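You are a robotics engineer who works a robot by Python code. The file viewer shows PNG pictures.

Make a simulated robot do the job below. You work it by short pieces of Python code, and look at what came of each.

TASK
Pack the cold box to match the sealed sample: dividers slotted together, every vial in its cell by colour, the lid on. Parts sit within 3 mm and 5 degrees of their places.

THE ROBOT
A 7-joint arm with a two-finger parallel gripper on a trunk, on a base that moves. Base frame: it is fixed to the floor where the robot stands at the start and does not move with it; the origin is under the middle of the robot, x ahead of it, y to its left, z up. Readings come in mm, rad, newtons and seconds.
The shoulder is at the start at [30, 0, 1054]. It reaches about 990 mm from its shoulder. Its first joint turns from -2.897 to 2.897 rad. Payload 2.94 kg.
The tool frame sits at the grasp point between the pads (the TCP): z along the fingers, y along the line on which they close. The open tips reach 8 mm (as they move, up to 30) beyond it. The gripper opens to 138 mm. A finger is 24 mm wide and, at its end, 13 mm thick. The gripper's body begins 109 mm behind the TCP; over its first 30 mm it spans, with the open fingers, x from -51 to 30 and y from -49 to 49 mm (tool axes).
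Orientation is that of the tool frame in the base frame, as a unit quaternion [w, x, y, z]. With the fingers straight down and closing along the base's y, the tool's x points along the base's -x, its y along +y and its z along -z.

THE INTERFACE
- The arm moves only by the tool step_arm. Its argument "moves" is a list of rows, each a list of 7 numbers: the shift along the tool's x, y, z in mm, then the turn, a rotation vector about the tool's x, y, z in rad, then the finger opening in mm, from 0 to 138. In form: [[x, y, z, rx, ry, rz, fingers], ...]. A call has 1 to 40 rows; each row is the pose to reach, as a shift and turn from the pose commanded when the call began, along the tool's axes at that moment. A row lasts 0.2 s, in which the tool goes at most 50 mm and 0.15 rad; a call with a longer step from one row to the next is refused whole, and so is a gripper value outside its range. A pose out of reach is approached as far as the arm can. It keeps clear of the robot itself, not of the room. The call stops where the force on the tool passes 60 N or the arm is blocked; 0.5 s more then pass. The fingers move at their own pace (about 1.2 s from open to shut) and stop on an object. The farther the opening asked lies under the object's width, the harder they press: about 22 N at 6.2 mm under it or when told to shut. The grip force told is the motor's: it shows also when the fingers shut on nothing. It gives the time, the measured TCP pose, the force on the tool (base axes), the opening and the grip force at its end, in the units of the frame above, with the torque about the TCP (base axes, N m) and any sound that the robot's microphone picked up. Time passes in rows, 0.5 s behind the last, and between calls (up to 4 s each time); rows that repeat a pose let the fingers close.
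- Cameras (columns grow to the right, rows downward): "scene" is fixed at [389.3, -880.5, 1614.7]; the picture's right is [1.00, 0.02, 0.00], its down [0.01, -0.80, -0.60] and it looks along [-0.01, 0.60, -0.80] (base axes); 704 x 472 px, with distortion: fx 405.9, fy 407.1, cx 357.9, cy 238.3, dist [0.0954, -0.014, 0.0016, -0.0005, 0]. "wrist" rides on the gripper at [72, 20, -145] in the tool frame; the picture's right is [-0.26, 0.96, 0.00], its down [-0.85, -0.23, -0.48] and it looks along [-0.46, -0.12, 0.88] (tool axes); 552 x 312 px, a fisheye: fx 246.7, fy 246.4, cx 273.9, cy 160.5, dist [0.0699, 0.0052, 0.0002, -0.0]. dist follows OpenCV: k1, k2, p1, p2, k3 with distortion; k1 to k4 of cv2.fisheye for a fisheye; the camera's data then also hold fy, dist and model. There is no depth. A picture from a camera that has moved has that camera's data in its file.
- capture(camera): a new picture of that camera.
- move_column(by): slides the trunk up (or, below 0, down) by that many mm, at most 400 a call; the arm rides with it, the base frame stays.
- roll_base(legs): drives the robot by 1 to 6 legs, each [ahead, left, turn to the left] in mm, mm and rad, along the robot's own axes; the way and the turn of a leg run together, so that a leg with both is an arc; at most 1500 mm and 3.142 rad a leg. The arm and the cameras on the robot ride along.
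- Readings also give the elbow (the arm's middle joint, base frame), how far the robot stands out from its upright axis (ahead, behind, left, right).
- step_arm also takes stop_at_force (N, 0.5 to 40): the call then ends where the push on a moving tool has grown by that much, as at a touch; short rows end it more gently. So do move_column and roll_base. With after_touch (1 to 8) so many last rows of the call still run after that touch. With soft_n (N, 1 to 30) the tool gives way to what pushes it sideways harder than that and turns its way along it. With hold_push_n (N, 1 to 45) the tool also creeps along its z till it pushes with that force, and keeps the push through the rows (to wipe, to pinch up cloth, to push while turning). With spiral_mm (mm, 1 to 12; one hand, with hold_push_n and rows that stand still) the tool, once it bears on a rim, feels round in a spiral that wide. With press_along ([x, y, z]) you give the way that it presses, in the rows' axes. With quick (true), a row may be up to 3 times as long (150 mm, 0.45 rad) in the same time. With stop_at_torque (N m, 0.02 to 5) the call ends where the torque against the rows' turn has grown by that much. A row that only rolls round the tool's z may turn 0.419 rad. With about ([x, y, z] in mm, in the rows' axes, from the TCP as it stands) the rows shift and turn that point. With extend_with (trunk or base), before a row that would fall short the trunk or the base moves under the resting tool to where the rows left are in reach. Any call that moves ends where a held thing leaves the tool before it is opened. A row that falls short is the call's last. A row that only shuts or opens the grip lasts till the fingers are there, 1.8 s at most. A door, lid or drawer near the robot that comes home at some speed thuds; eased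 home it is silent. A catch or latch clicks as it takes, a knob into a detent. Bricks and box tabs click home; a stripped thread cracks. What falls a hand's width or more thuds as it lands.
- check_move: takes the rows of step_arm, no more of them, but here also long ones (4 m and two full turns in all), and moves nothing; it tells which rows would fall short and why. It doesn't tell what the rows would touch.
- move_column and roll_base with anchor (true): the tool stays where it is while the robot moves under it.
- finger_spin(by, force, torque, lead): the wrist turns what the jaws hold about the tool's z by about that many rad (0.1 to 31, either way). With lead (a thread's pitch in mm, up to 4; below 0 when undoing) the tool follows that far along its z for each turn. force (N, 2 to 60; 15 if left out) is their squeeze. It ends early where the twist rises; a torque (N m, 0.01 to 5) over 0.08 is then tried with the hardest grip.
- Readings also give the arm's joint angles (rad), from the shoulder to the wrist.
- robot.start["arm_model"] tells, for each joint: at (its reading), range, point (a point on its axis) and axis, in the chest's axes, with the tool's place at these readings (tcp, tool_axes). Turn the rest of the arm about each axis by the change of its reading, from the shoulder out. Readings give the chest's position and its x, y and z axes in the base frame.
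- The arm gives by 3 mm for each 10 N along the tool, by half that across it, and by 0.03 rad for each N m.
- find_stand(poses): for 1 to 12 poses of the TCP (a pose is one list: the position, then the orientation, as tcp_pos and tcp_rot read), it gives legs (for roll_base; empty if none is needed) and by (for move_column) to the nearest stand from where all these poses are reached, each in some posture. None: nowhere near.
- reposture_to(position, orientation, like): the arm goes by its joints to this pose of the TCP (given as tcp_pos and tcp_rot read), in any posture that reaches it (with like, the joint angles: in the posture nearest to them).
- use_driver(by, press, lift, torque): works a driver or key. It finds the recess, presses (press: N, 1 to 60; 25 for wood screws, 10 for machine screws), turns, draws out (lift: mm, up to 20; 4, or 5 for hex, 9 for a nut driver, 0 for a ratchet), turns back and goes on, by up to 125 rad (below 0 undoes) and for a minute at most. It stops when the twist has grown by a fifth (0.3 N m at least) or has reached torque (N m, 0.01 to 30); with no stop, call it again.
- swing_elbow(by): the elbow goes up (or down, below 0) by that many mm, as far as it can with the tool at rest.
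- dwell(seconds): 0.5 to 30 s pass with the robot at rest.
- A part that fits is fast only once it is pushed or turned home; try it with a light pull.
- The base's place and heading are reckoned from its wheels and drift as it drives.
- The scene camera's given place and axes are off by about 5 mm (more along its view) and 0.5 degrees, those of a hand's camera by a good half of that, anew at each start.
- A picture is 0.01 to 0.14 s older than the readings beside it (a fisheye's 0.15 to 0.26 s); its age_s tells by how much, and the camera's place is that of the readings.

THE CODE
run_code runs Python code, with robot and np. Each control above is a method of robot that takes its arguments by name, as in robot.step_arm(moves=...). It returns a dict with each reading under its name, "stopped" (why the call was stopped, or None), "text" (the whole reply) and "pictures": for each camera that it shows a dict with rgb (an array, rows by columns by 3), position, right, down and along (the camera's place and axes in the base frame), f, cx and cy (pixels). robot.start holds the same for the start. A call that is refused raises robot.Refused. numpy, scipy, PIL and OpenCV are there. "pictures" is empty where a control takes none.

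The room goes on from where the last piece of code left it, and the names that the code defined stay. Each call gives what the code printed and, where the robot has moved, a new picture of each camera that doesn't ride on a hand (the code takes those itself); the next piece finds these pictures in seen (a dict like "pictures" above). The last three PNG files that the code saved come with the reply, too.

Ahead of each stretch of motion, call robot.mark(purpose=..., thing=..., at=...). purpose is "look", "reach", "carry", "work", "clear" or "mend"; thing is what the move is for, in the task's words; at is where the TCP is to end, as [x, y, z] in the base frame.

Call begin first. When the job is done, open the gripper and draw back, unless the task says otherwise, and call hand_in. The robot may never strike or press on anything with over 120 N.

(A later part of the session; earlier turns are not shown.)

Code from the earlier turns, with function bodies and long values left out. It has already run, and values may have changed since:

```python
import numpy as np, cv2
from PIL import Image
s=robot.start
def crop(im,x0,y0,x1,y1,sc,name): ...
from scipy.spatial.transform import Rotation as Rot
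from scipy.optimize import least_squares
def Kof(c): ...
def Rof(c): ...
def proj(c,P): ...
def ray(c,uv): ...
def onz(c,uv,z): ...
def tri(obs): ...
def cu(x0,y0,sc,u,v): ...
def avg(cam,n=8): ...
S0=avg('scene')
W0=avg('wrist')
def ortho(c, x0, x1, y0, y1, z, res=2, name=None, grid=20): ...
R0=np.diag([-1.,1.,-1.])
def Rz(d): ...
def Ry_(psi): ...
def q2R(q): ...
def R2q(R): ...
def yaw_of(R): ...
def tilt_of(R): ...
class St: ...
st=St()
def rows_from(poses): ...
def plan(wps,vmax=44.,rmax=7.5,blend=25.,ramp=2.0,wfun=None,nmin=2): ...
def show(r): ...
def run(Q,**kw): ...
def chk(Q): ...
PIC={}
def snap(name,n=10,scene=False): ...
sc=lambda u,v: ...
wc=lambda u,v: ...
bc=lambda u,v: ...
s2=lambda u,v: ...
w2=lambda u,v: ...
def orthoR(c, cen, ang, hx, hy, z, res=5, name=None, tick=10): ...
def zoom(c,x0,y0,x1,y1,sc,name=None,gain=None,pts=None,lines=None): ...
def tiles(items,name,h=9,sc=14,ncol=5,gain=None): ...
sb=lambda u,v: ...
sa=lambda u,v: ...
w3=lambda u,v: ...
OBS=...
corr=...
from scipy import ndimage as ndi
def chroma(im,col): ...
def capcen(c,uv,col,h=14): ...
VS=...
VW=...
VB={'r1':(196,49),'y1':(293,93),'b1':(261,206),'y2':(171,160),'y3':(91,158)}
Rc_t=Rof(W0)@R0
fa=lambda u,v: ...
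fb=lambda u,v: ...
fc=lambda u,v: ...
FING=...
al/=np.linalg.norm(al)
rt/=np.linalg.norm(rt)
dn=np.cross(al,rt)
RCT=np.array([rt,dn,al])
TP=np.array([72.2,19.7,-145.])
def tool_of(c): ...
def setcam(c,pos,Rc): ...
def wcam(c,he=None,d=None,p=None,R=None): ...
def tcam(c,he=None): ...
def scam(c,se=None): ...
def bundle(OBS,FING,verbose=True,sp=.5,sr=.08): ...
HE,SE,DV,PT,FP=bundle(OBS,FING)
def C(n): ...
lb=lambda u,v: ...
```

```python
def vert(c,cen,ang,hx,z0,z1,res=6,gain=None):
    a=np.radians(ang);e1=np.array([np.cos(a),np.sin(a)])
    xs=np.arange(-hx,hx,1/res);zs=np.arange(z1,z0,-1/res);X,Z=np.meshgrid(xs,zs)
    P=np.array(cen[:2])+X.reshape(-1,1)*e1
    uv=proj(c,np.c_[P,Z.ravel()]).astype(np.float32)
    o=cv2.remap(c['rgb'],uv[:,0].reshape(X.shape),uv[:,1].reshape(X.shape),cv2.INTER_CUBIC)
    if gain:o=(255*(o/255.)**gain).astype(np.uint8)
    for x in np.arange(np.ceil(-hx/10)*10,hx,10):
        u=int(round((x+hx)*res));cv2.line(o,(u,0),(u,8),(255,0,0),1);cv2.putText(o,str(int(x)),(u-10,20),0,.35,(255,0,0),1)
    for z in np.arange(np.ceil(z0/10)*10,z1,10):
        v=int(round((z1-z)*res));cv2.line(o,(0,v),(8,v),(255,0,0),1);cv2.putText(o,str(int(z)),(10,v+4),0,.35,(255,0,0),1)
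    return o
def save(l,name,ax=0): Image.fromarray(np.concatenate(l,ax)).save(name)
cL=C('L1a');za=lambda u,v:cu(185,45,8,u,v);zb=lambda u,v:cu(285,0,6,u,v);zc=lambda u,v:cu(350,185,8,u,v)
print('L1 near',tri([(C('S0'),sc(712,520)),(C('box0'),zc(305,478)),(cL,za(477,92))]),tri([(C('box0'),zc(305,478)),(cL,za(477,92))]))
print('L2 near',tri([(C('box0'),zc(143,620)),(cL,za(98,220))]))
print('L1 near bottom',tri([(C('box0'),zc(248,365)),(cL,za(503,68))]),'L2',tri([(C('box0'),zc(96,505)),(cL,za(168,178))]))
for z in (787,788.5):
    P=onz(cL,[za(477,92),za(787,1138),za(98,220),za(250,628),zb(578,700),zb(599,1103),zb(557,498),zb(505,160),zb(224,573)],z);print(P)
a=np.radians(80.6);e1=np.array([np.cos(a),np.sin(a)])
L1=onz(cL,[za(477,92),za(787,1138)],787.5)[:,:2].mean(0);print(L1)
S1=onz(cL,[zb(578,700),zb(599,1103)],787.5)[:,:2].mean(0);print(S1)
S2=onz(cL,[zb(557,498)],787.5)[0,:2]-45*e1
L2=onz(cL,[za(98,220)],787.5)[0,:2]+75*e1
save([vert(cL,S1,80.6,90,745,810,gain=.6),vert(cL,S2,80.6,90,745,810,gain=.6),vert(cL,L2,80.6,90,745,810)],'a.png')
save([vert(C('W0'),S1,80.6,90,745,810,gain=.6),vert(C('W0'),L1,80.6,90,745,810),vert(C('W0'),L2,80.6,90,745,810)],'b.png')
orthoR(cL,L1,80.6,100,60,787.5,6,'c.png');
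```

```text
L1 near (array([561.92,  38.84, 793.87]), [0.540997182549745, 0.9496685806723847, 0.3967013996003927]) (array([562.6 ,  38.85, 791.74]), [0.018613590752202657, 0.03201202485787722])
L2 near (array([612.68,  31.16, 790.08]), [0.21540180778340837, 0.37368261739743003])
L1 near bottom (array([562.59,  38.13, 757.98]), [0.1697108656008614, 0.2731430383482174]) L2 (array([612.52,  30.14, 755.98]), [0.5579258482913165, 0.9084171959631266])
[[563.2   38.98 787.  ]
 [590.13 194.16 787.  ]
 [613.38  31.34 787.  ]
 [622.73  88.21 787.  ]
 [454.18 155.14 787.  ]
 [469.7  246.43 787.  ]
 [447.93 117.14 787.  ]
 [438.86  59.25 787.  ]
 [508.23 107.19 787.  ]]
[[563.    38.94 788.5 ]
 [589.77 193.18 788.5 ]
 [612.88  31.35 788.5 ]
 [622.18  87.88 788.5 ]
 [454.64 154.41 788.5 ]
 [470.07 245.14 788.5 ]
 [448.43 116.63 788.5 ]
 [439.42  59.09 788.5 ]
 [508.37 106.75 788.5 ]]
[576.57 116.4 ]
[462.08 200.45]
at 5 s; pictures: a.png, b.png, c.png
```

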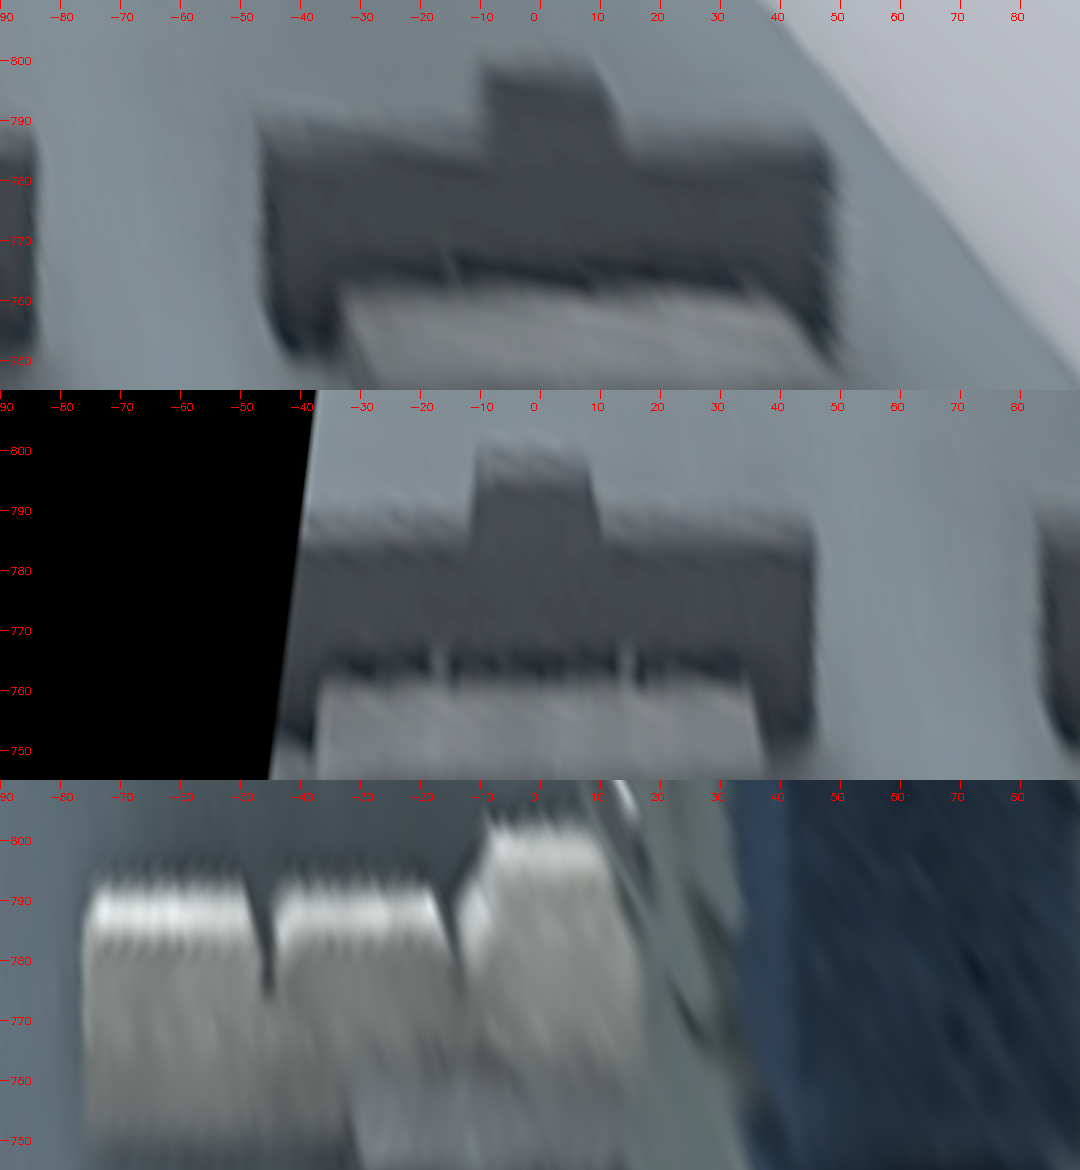

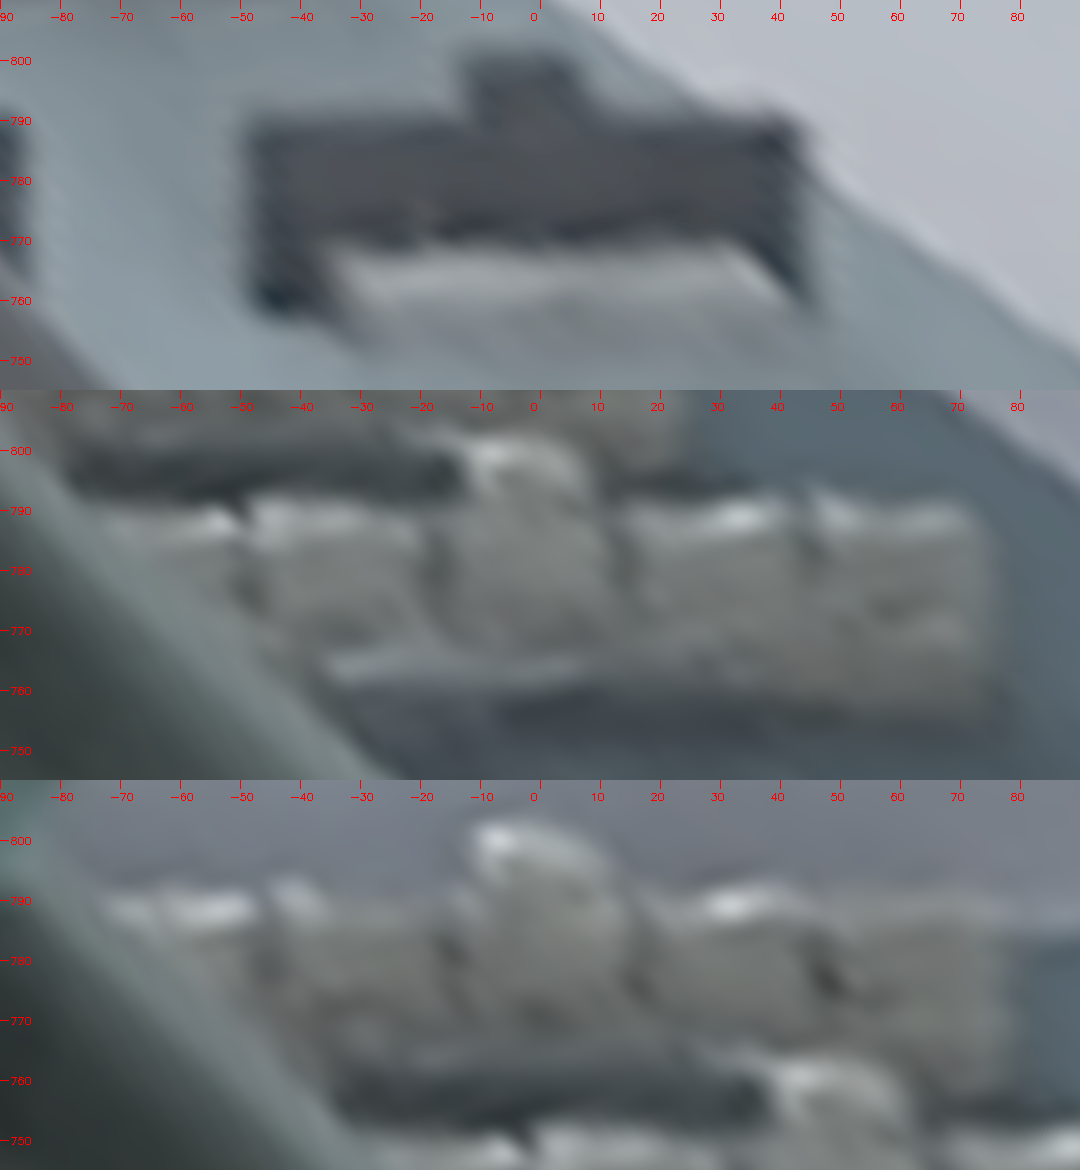

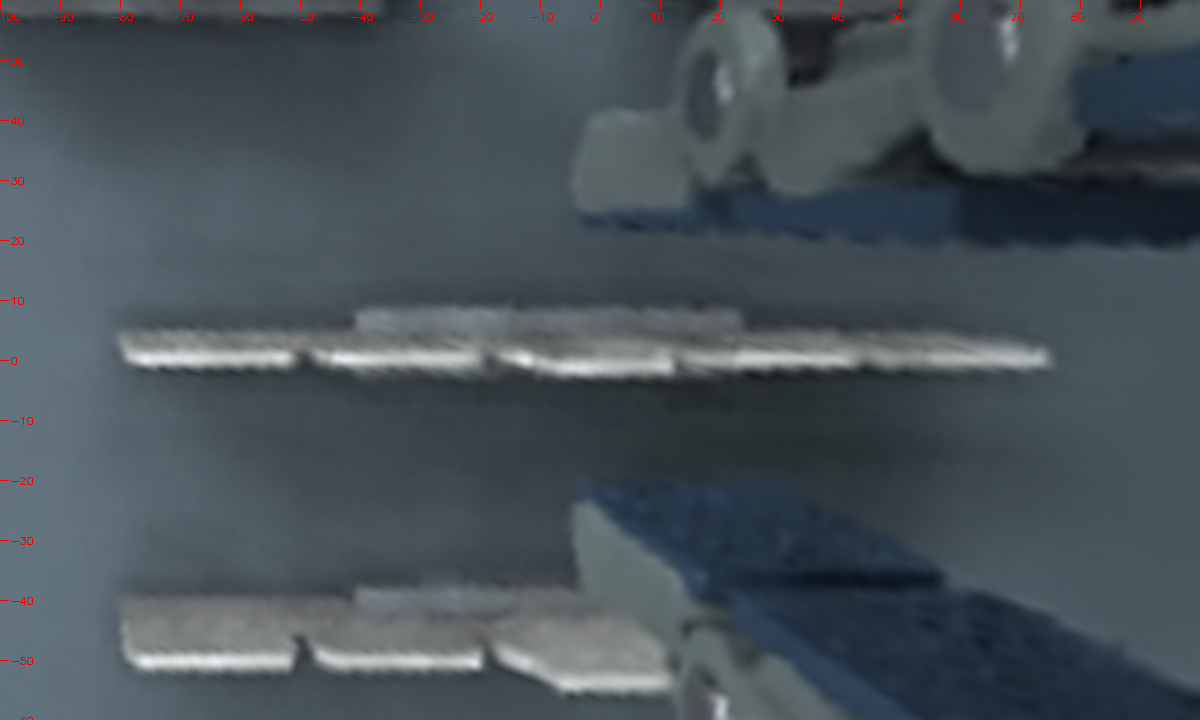

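```python
robot.mark(purpose='reach',thing='first long divider',at=[576,114,813])
Q=plan([((576.6,113.7,850),80.6,20),((576.6,113.7,813),80.6,16)],vmax=25,blend=15)
r=run(Q)
c=snap('L1b');p,R=tool_of(c);print(p,yaw_of(R),tilt_of(R),'tips',p+R@[0,0,30])
cL=C('L1b')
crop(c['rgb'],0,0,552,312,2.5,'a.png')
orthoR(cL,(575.8,113.7),80.6,100,60,788.5,6,'b.png');
```

```text
t 7.3 tcp [575.4, 112.9, 814.1] yaw 80.59 tilt [0.09 0.07] cmd [576.6 113.7 813. ] 80.60 F [0.1, 0.5, -0.3] T [0.03, -0.01, 0.01] w 15.8 0.1 stop None
    joint angles: [-2.702, -1.072, -2.073, 1.536, -1.0, 1.154, -0.567]
    joints allow a turn about the tool's z of: [3.665, -2.443]
[576.38 114.9  814.37] 80.70515235144278 [-0.09  0.01] tips [576.34 114.91 784.37]
at 7 s; pictures: scene, a.png, b.png
```

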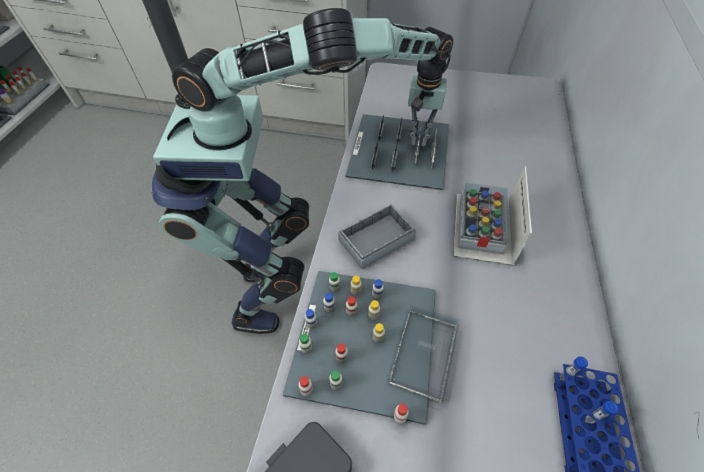

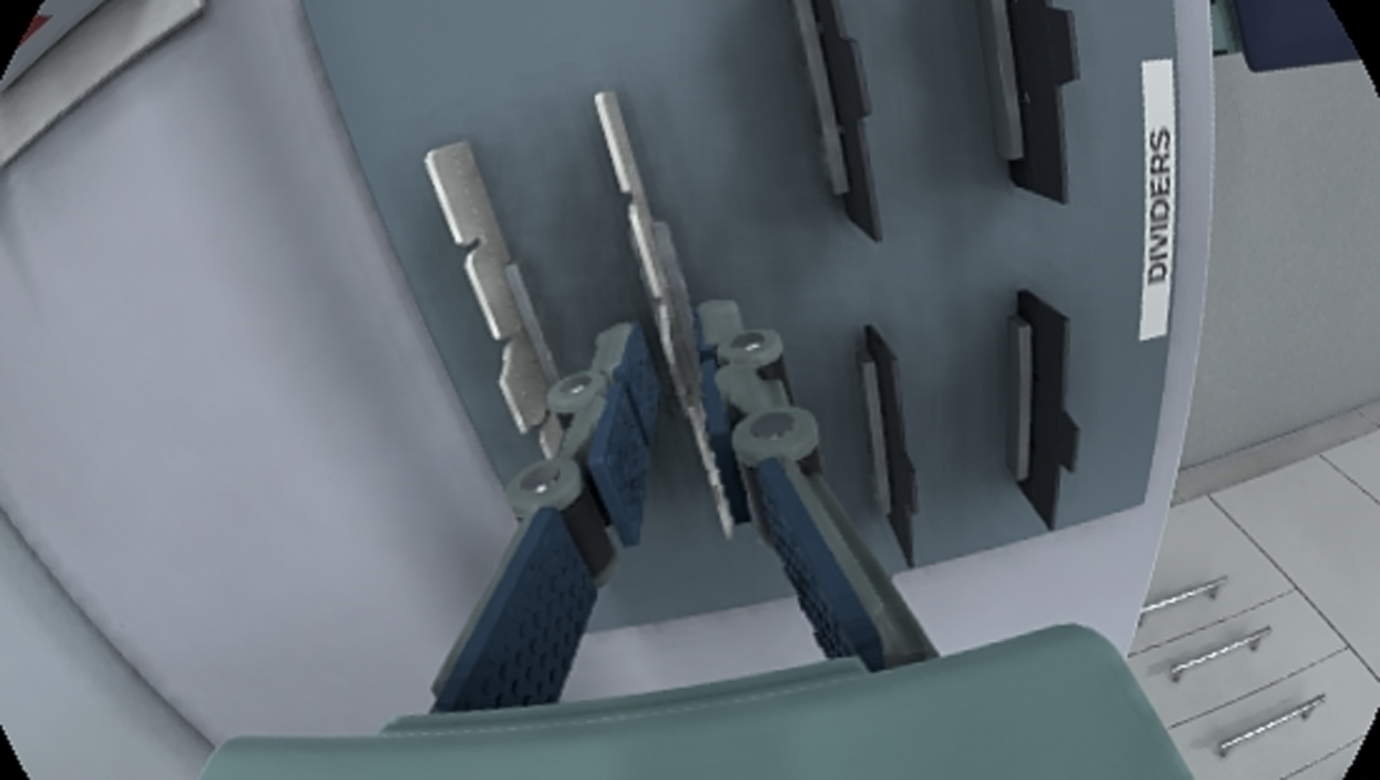

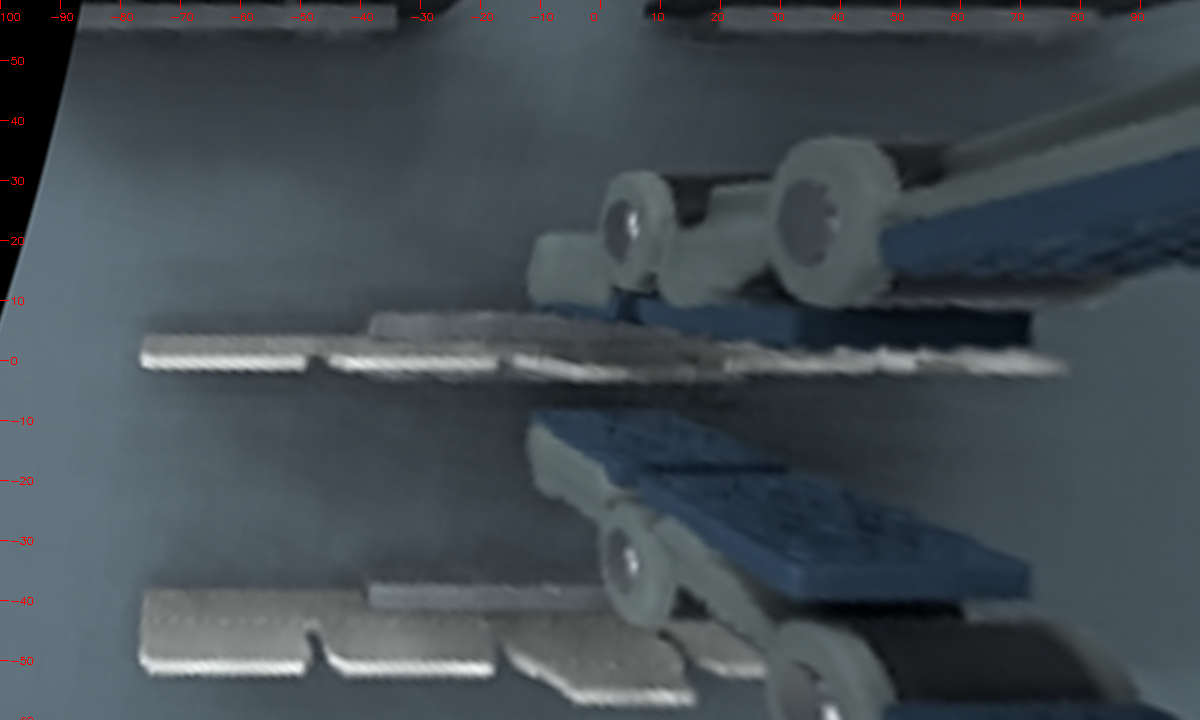

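```python
def grip(wd):
    return run([np.r_[st.p,st.psi,wd]])
r=grip(0)
c=snap('L1c');p,R=tool_of(c);print(p,yaw_of(R),tilt_of(R),'tips',p+R@[0,0,30])
crop(c['rgb'],170,10,380,240,4,'a.png')
orthoR(C('L1c'),(575.8,113.7),80.6,100,40,788.5,6,'b.png');
def sample(c,P):
    uv=proj(c,P.reshape(-1,3)).astype(np.float32)
    g=c['rgb'].astype(np.float32).mean(2)
    return ndi.map_coordinates(g,[uv[:,1],uv[:,0]],order=3,mode='nearest').reshape(P.shape[:-1])
def frame(cen,ang):
    a=np.radians(ang);e1=np.array([np.cos(a),np.sin(a),0]);e2=np.array([-e1[1],e1[0],0]);o=np.array([cen[0],cen[1],0.])
    return lambda x,y,z:o+np.asarray(x,float)[...,None]*e1+np.asarray(y,float)[...,None]*e2+np.asarray(z,float)[...,None]*np.array([0,0,1.])
BOX=np.array([442.8,-234.3,34.7])
save([orthoR(C('box0'),BOX,BOX[2],95,62,792,6),orthoR(C('box0'),BOX,BOX[2],95,62,754,6)],'c.png')
```

```text
t 7.8 tcp [575.3, 112.9, 814.1] yaw 80.59 tilt [-0.07  0.09] cmd [576.6 113.7 813. ] 80.60 F [-0.4, -0.5, 0.0] T [-0.03, 0.01, -0.02] w 2.1 18.2 stop None
    mean force: [0.33, 0.03, -0.11]
    joint angles: [-2.702, -1.072, -2.073, 1.536, -1.0, 1.154, -0.567]
    joints allow a turn about the tool's z of: [3.665, -2.443]
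[576.25 114.89 814.35] 80.67843321267206 [-0.11  0.01] tips [576.19 114.89 784.35]
at 8 s; pictures: scene, a.png, b.png, c.png
```

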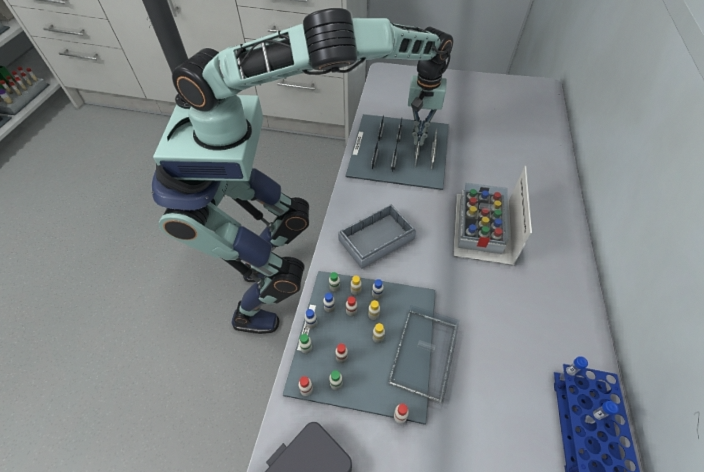

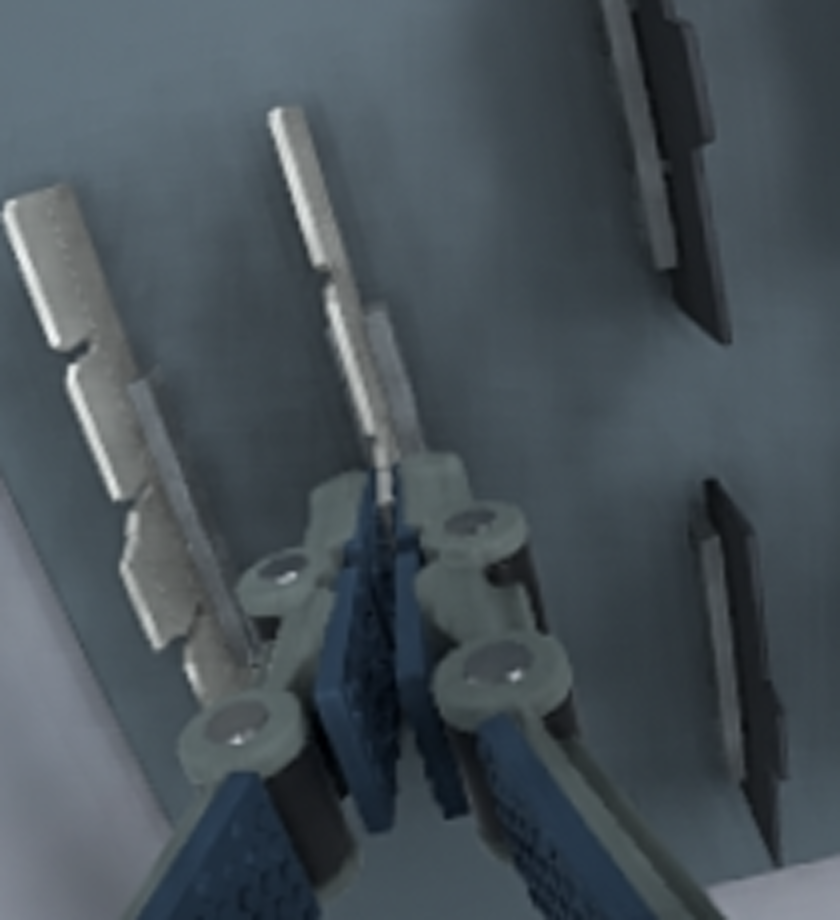

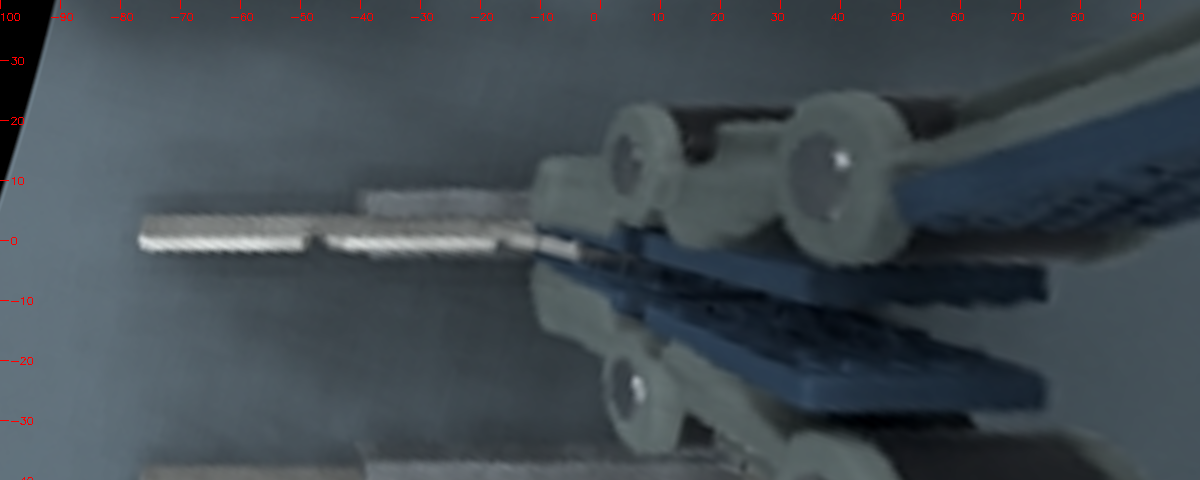

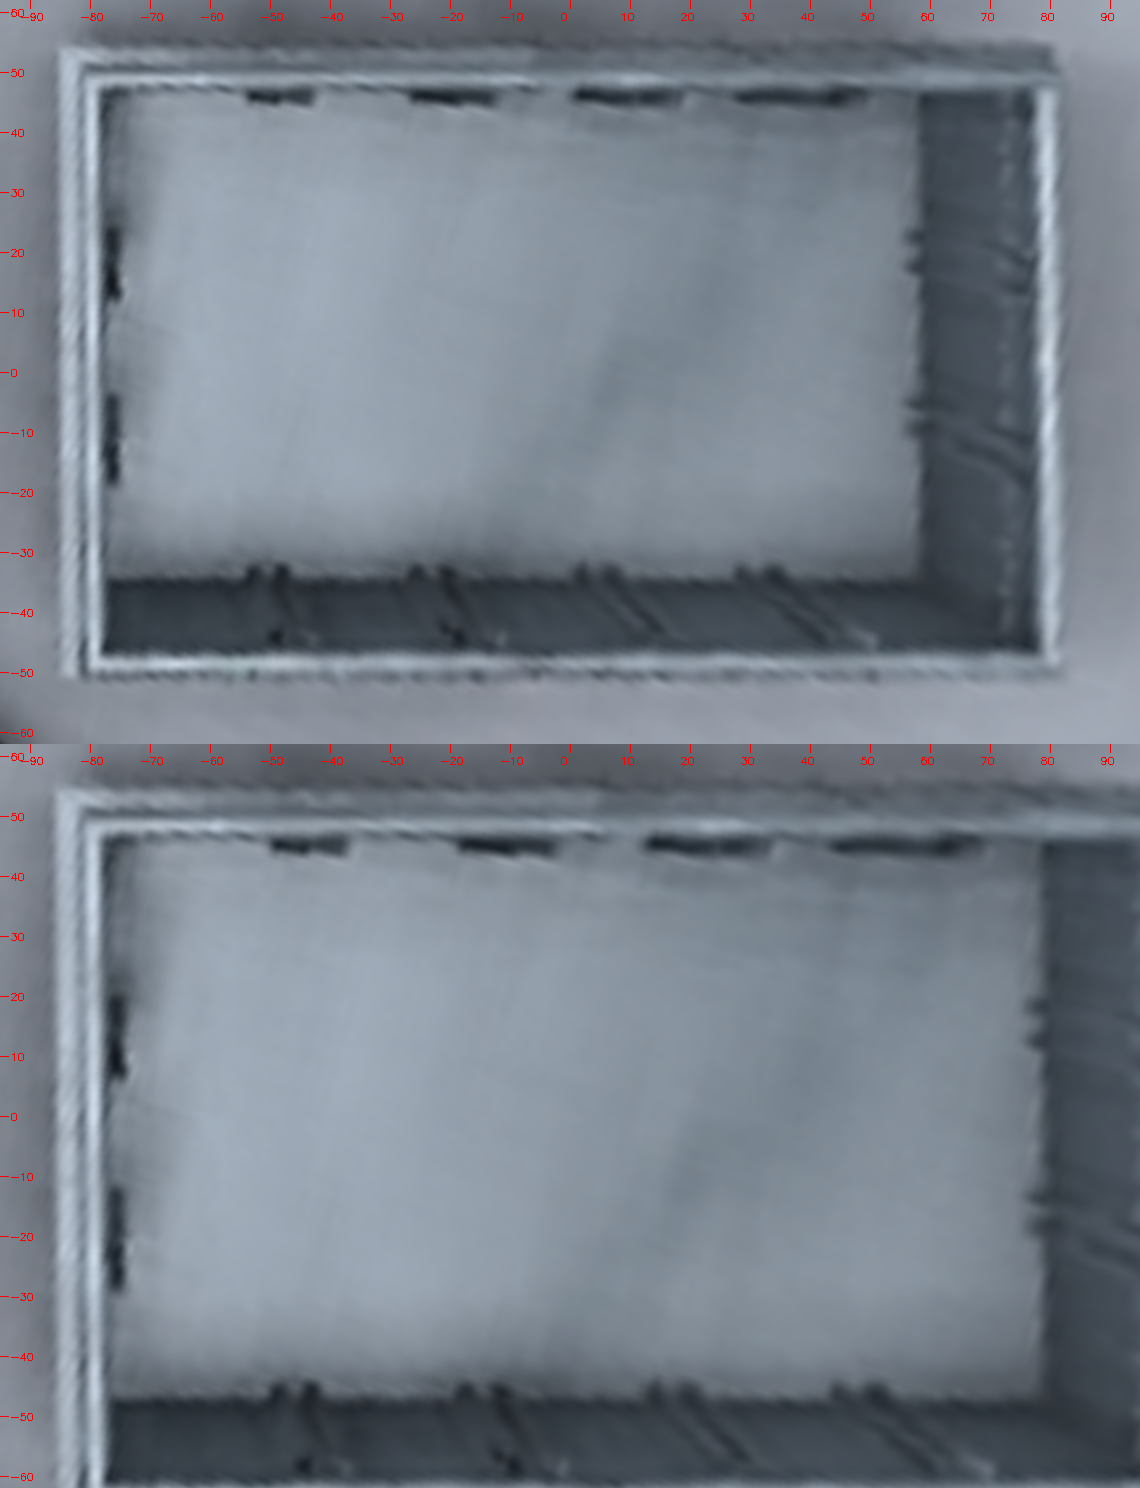

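```python
def B(x,y,z=None,box=None):
    b=BOX if box is None else box
    p=frame(b,b[2])(x,y,0 if z is None else z);return p
robot.mark(purpose='carry',thing='first long divider',at=B(1.1,-15.7,814).tolist())
tg=B(1.1,-15.7,860)
Q=plan([((576.5,113.7,880),80.6,0),((tg[0],tg[1],885),BOX[2],0),(tg,BOX[2],0)],blend=[35,22])
print(Q[:5],Q[-4:])
r=run(Q)
c=snap('L1d');p,R=tool_of(c);print(p,yaw_of(R),tilt_of(R),'tips',p+R@[0,0,30])
crop(c['rgb'],0,0,552,312,2.5,'a.png')
orthoR(C('L1d'),BOX,BOX[2],95,62,792,6,'b.png');
```

```text
[[576.58 113.7  823.32  80.6    0.  ]
 [576.36 113.19 854.26  80.54   0.  ]
 [567.3   86.95 880.03  77.19   0.  ]
 [553.89  47.93 880.91  72.22   0.  ]
 [540.47   8.89 881.45  67.25   0.  ]] [[ 473.36 -186.31  884.16   42.38    0.  ]
 [ 459.94 -225.35  884.71   37.41    0.  ]
 [ 452.64 -246.58  870.32   34.7     0.  ]
 [ 452.64 -246.58  860.     34.7     0.  ]]
t 10.9 tcp [452.0, -245.9, 860.8] yaw 34.55 tilt [-0.04 -0.25] cmd [ 452.64 -246.58  860.  ] 34.70 F [-0.3, 0.2, 0.6] T [0.02, 0.03, 0.02] w 2.1 19.1 stop None
    joint angles: [-1.855, -0.817, -2.072, 1.803, -0.834, 1.049, -0.494]
    joints allow a turn about the tool's z of: [3.665, -2.793]
[ 450.91 -245.4   860.85] 34.75025902786803 [ 0.02 -0.19] tips [ 450.92 -245.5   830.85]
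at 11 s; pictures: scene, a.png, b.png
```

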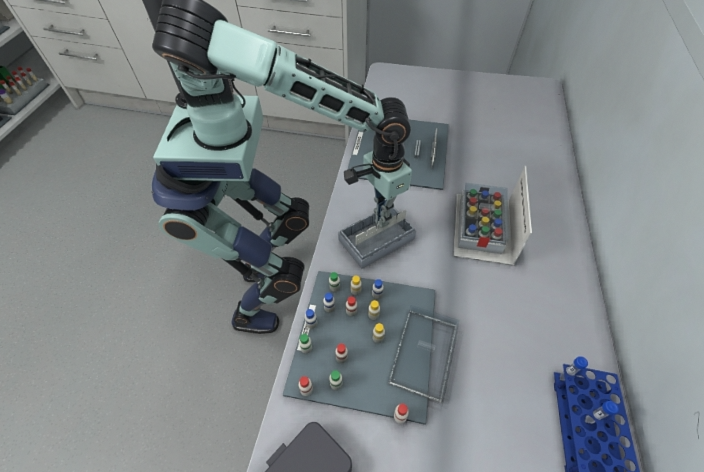

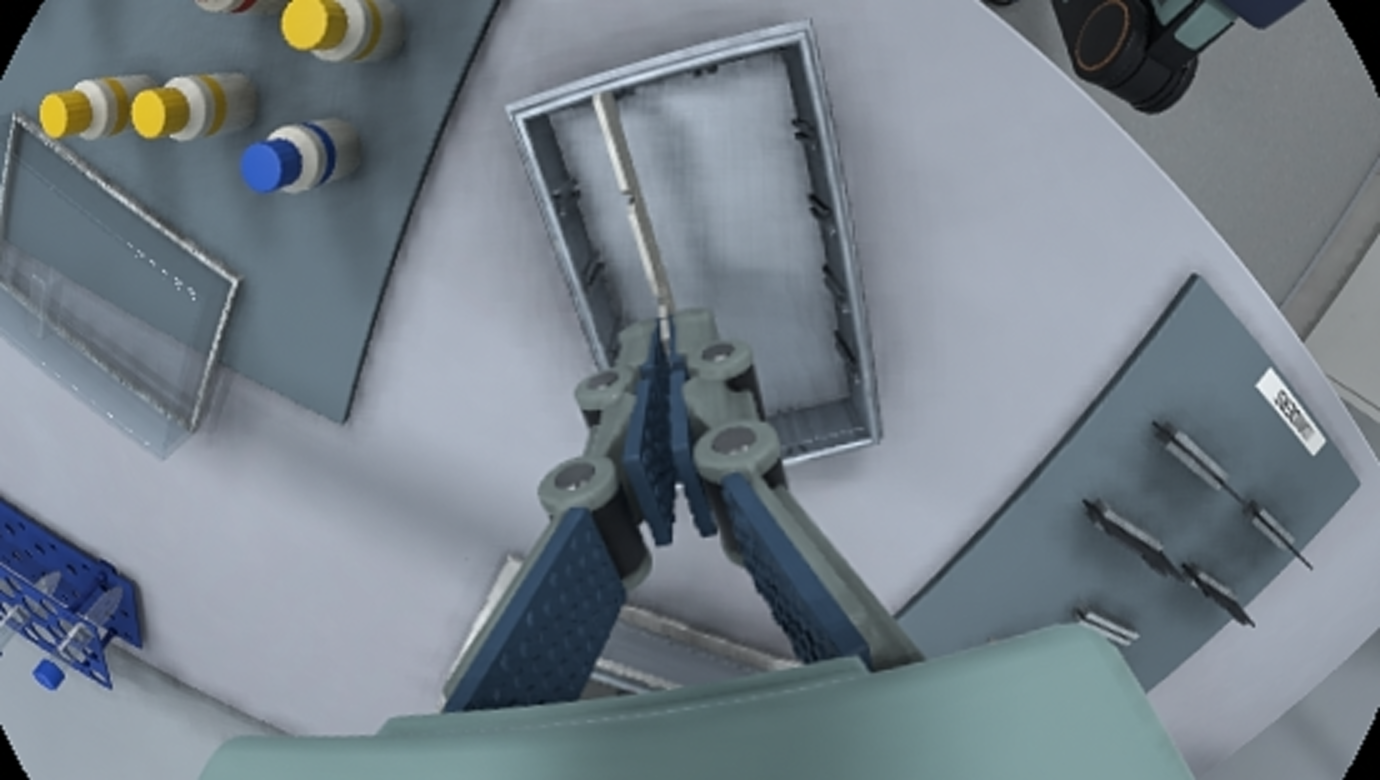

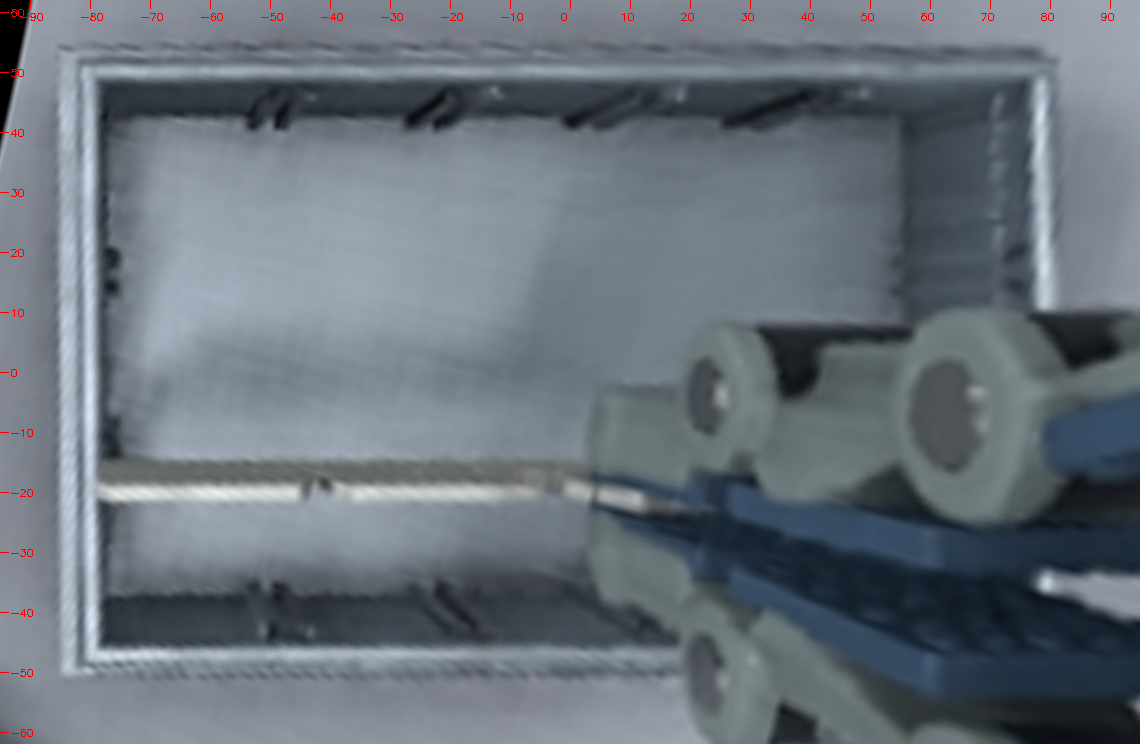

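```python
HX,HY,ZR=79.6,48.7,792.
def finger_mask(c,P):
    # True where a point is hidden by the nearly shut fingers or the hand
    uv=proj(c,P.reshape(-1,3));poly=np.array([[243,122],[292,116],[312,135],[322,175],[380,255],[460,240],[490,312],[70,312],[85,285],[172,272],[208,190],[226,148]],np.float32)
    return np.array([cv2.pointPolygonTest(poly,(float(u),float(v)),True)>-3 or not(3<u<549 and 3<v<309) for u,v in uv]).reshape(P.shape[:-1])
def ridge(prof,ts,sig=3):
    g=-ndi.gaussian_filter1d(prof,sig,order=2,mode='nearest');k=np.argmax(g[3:-3])+3
    d=.5*(g[k-1]-g[k+1])/(g[k-1]-2*g[k]+g[k+1]) if g[k-1]-2*g[k]+g[k+1]<0 else 0
    return ts[k]+np.clip(d,-1,1)*(ts[1]-ts[0]),g[k]
def rimfit(c,box,mask=finger_mask,rng=2.6,verbose=True,free=False,skip=None):
    box=np.array(box,float)
    for it in range(3):
        f=frame(box,box[2]);obs=[];ts=np.arange(-rng,rng+.01,.2) if it==0 else np.arange(-2.,2.01,.2)
        for side,(ax,sg) in enumerate([(0,-1),(0,1),(1,-1),(1,1)]):
            L=HY if ax==0 else HX
            for u in np.arange(-L+6,L-5,3.):
                if skip and skip(side,u): continue
                U,T=np.meshgrid(u+np.linspace(-1.5,1.5,7),ts)
                P=f(sg*HX+T,U,ZR+0*T) if ax==0 else f(U,sg*HY+T,ZR+0*T)
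                if mask and mask(c,P[[0,-1]][:,[0,-1]]).any(): continue
                t,g=ridge(sample(c,P).mean(1),ts,4)
                if g>.15: obs.append((ax,sg,u,t))
        O=np.array(obs)
        def res(x):
            a=np.radians(x[2])
            return np.where(O[:,0]==0,O[:,3]-x[0]+a*O[:,2]-O[:,1]*x[3],O[:,3]-x[1]-a*O[:,2]-O[:,1]*x[4])
        o=least_squares(lambda x:np.r_[res(x),x[3:]*(.1 if free else 2)],np.zeros(5),loss='cauchy',f_scale=.25)
        box=np.r_[f(o.x[0],o.x[1],0)[:2],box[2]+o.x[2]]
    if verbose:
        e=res(o.x);print('rim',box,'dsize',o.x[3:],'n',[int(((O[:,0]==a)&(O[:,1]==b)).sum()) for a,b in [(0,-1),(0,1),(1,-1),(1,1)]],'mad %.2f'%np.median(np.abs(e)))
    return box
b0=rimfit(C('box0'),BOX,None,free=True)
b1=rimfit(C('L1d'),BOX+[-1.2,1.1,0],free=True,skip=lambda s_,u:s_==0 and -25<u<-10)
def inbox(p,b): 
    a=np.radians(b[2]);d=np.array(p[:2])-b[:2];return np.array([d[0]*np.cos(a)+d[1]*np.sin(a),-d[0]*np.sin(a)+d[1]*np.cos(a)])
def held_long(c,zt):
    tc=tcam(c);out=[]
    ts=np.arange(-3,3.01,.2)
    for x in list(np.arange(20,43,3.))+list(np.arange(53,75,3.)):
        U,T=np.meshgrid(x+np.linspace(-1.5,1.5,7),ts);P=np.stack([U,T,0*U+zt],-1)
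        out.append((x,ridge(sample(tc,P).mean(1),ts,4)[0]))
    out=np.array(out);k=np.polyfit(out[:,0],out[:,1],1)
    xs=np.arange(40,84,.1);pr=sample(tc,np.stack([xs,np.polyval(k,xs),0*xs+zt],-1));g=ndi.gaussian_filter1d(pr,4,order=1)
    e=[xs[(xs>a)&(xs<b)][np.argmax(sg*g[(xs>a)&(xs<b)])] for a,b,sg in[(42,49,-1),(47,54,1),(74,82,-1)]]
    print('held: y0 %.2f angle %.2f'%(k[1],np.degrees(k[0])),'slot edges, end',np.array(e));return k,e
held_long(PIC['L1c'],25.85);held_long(PIC['L1d'],25.85)
cL=C('L1d');p,R=cL['tp'],cL['tR']
for x in (78.3,1.1,-76.1):print(inbox(p+R@[x,0,59.5],b1),(p+R@[x,0,59.5])[2])
print(yaw_of(R)-b1[2])
zoom(PIC['L1d'],200,5,330,100,9,'a.png');
```

```text
rim [ 442.71 -234.1    34.77] dsize [ 0.01 -0.09] n [29, 29, 50, 50] mad 0.07
rim [ 441.18 -233.36   34.85] dsize [-0.35 -0.2 ] n [24, 5, 23, 50] mad 0.06
held: y0 -0.32 angle -0.04 slot edges, end [46.6 50.9 77.9]
held: y0 -0.38 angle 0.04 slot edges, end [46.4 50.9 79.6]
[-77.28 -15.48] 801.4674204863877
[ -0.08 -15.62] 801.3504470783789
[ 77.12 -15.76] 801.2334736703702
-0.10413042930438365
at 11 s; pictures: a.png
```

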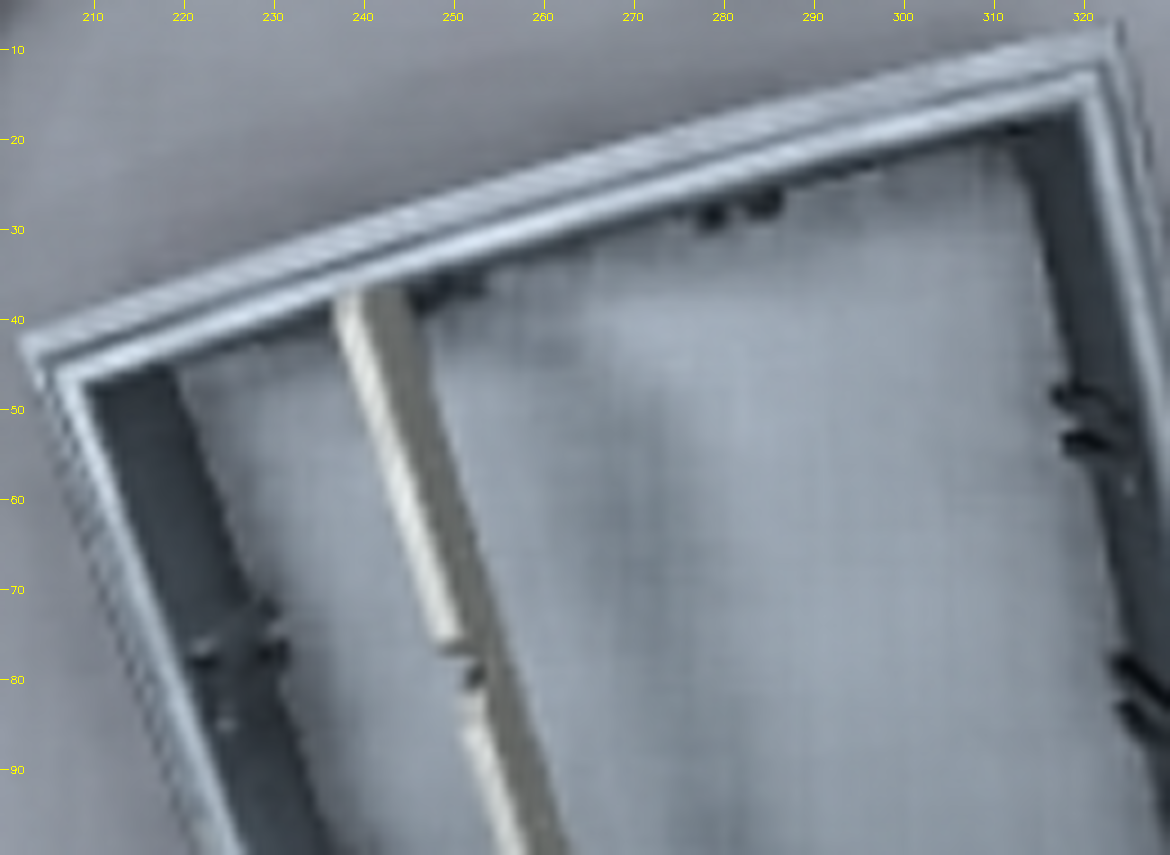

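```python
def line(p1,n,psi=None,wd=None):
    psi=st.psi if psi is None else psi; wd=st.w if wd is None else wd
    a=np.r_[st.p,st.psi,wd];b=np.r_[p1,psi,wd]
    return np.array([a+(b-a)*t for t in np.arange(1,n+1)/n])
robot.mark(purpose='carry',thing='first long divider',at=[452.6,-246.4,813])
e2=B(0,1)-B(0,0);e1=B(1,0)-B(0,0)
tg=st.p+0.25*e2;tg[2]=811
r=run(line(tg,10),stop_at_force=5)
c=snap('L1e');p,R=tool_of(c);print(p,yaw_of(R),tilt_of(R),'tips',p+R@[0,0,30])
b=rimfit(C('L1e'),b1,free=True,skip=lambda s_,u:s_==0 and -25<u<-10);print(inbox(p+R@[1.1,-.35,40],b))
held_long(c,25.85)
crop(c['rgb'],0,0,552,312,2.5,'a.png')
orthoR(C('L1e'),b,b[2],95,62,789,6,'b.png');
```

```text
t 13.7 tcp [453.0, -245.6, 813.8] yaw 34.55 tilt [-0.04 -0.25] cmd [ 452.5  -246.38  811.  ] 34.70 F [0.4, 0.0, 1.0] T [-0.04, -0.01, -0.04] w 2.1 18.6 stop stopped in row 10: the force on the tool changed by as much as was asked; the commanded pose now lies on the row's line, as far along as the tool got
    joint angles: [-1.895, -0.887, -2.14, 1.824, -0.916, 0.972, -0.44]
    joints allow a turn about the tool's z of: [3.665, -2.793]
    stopped in row 10: the force on the tool changed by as much as was asked; the commanded pose now lies on the row's line, as far along as the tool got
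[ 451.92 -245.68  814.32] 34.716160070005145 [ 0.02 -0.24] tips [ 451.93 -245.81  784.32]
rim [ 442.65 -234.25   34.72] dsize [0.55 0.28] n [24, 1, 22, 50] mad 0.09
[ -0.07 -15.18]
held: y0 -0.37 angle 0.17 slot edges, end [46.4 50.9 76.3]
at 14 s; pictures: scene, a.png, b.png
```

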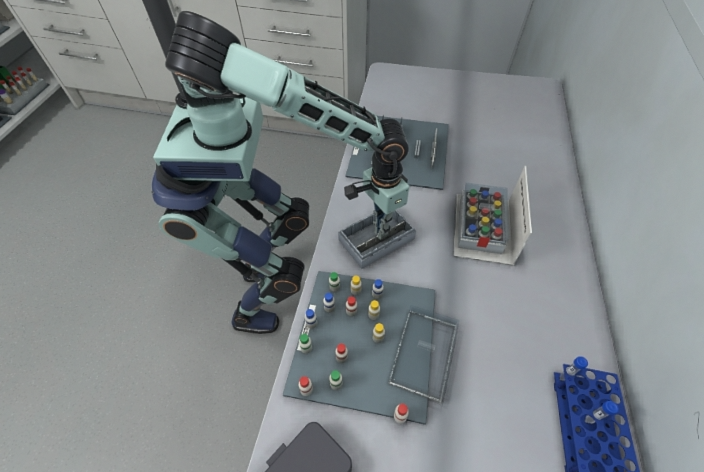

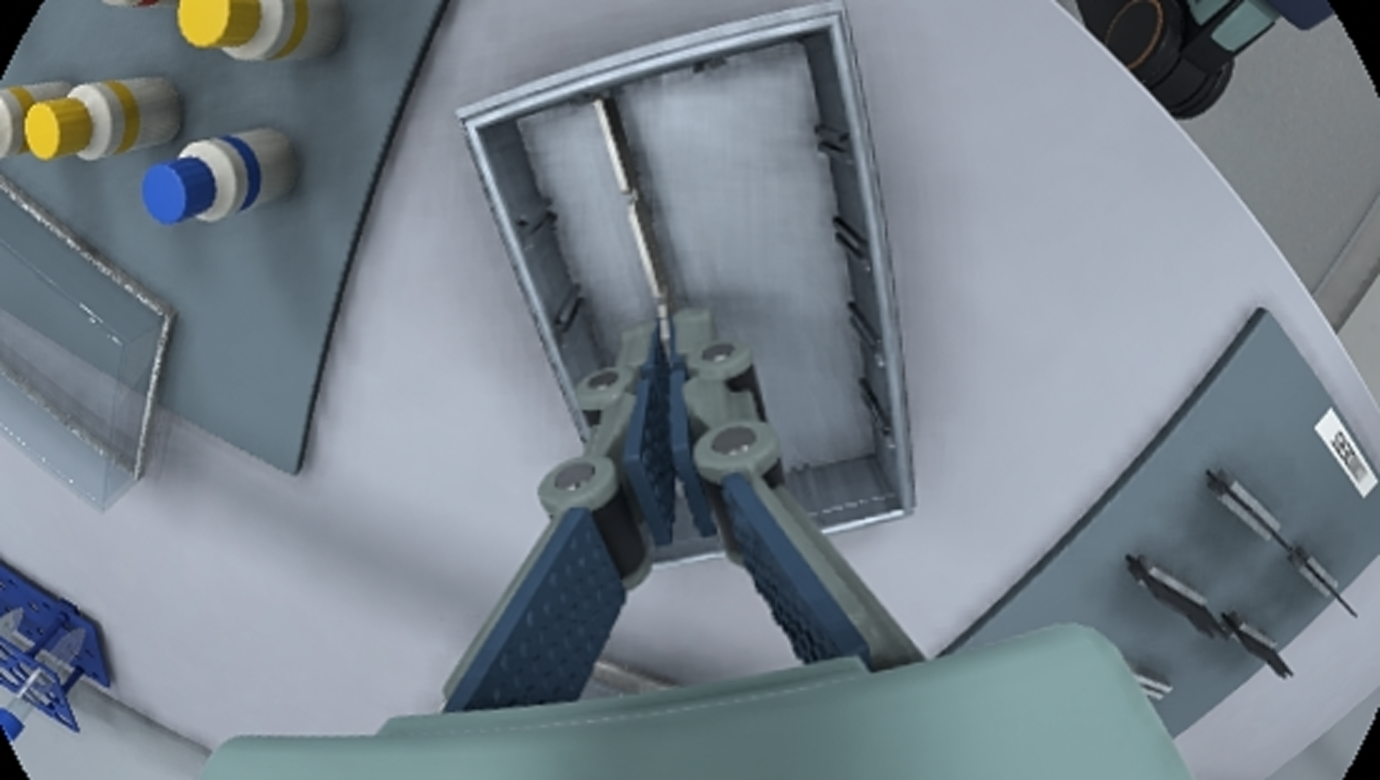

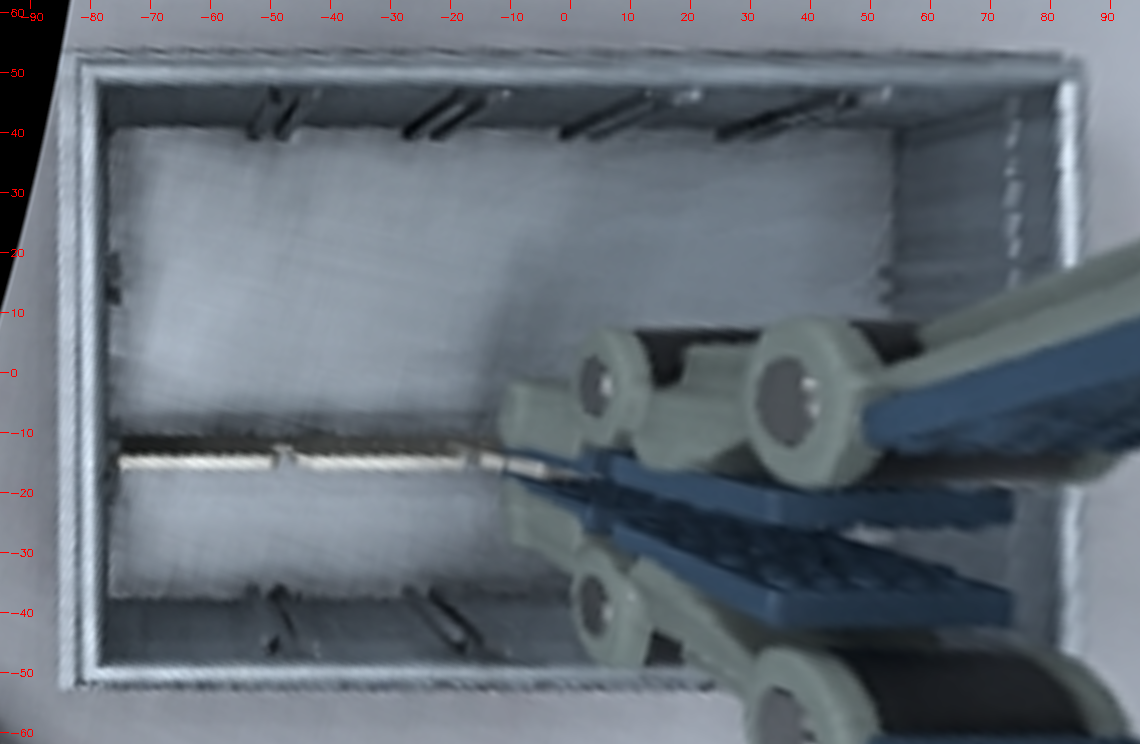

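```python
st.p[2]=813.5
robot.mark(purpose='clear',thing='first long divider',at=[452.5,-246.4,850])
r=grip(16)
robot.mark(purpose='reach',thing='second long divider',at=[626,105,813])
L2=np.array([626.4,105.2])
Q=plan([((st.p[0],st.p[1],865),st.psi,16),((*L2,870),80.6,16),((*L2,813),80.6,16)],blend=[25,28],ramp=2.5)
print(Q[:4],Q[-5:])
r=run(Q)
c=snap('L2b');p,R=tool_of(c);print(p,yaw_of(R),tilt_of(R),'tips',p+R@[0,0,30])
held_long(c,p[2]-788.5)
crop(c['rgb'],0,0,552,312,2.5,'a.png')
orthoR(C('L2b'),p+R@[0,0,28],yaw_of(R),100,40,788.5,6,'b.png');
```

```text
t 14.2 tcp [451.0, -244.9, 813.8] yaw 34.55 tilt [-0.04 -0.25] cmd [ 452.5  -246.38  813.5 ] 34.70 F [0.2, 0.1, 0.2] T [-0.03, -0.03, 0.02] w 16.2 0.1 stop None
    mean force: [0.49, 0.11, 0.23]
    joint angles: [-1.895, -0.887, -2.14, 1.827, -0.916, 0.97, -0.44]
    joints allow a turn about the tool's z of: [3.665, -2.793]
[[ 452.5  -246.38  821.79   34.7    16.  ]
 [ 452.73 -245.92  846.63   34.76   16.  ]
 [ 466.86 -217.35  865.41   38.49   16.  ]
 [ 485.23 -180.2   865.94   43.34   16.  ]] [[595.48  42.68 869.11  72.44  16.  ]
 [613.85  79.83 869.64  77.29  16.  ]
 [626.33 105.05 846.15  80.58  16.  ]
 [626.4  105.2  821.29  80.6   16.  ]
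 [626.4  105.2  813.    80.6   16.  ]]
t 17.5 tcp [625.7, 107.4, 813.0] yaw 80.59 tilt [ 0.06 -0.25] cmd [626.4 105.2 813. ] 80.60 F [0.1, 0.3, -1.0] T [0.0, -0.02, 0.0] w 16.2 0.0 stop None
    joint angles: [-2.768, -1.157, -2.077, 1.306, -1.012, 1.243, -0.681]
    joints allow a turn about the tool's z of: [3.665, -2.443]
[624.31 107.05 813.63] 80.80442527994025 [ 0.01 -0.15] tips [624.31 106.97 783.63]
held: y0 0.88 angle 1.02 slot edges, end [48.2 52.2 78.8]
at 17 s; pictures: scene, a.png, b.png
```

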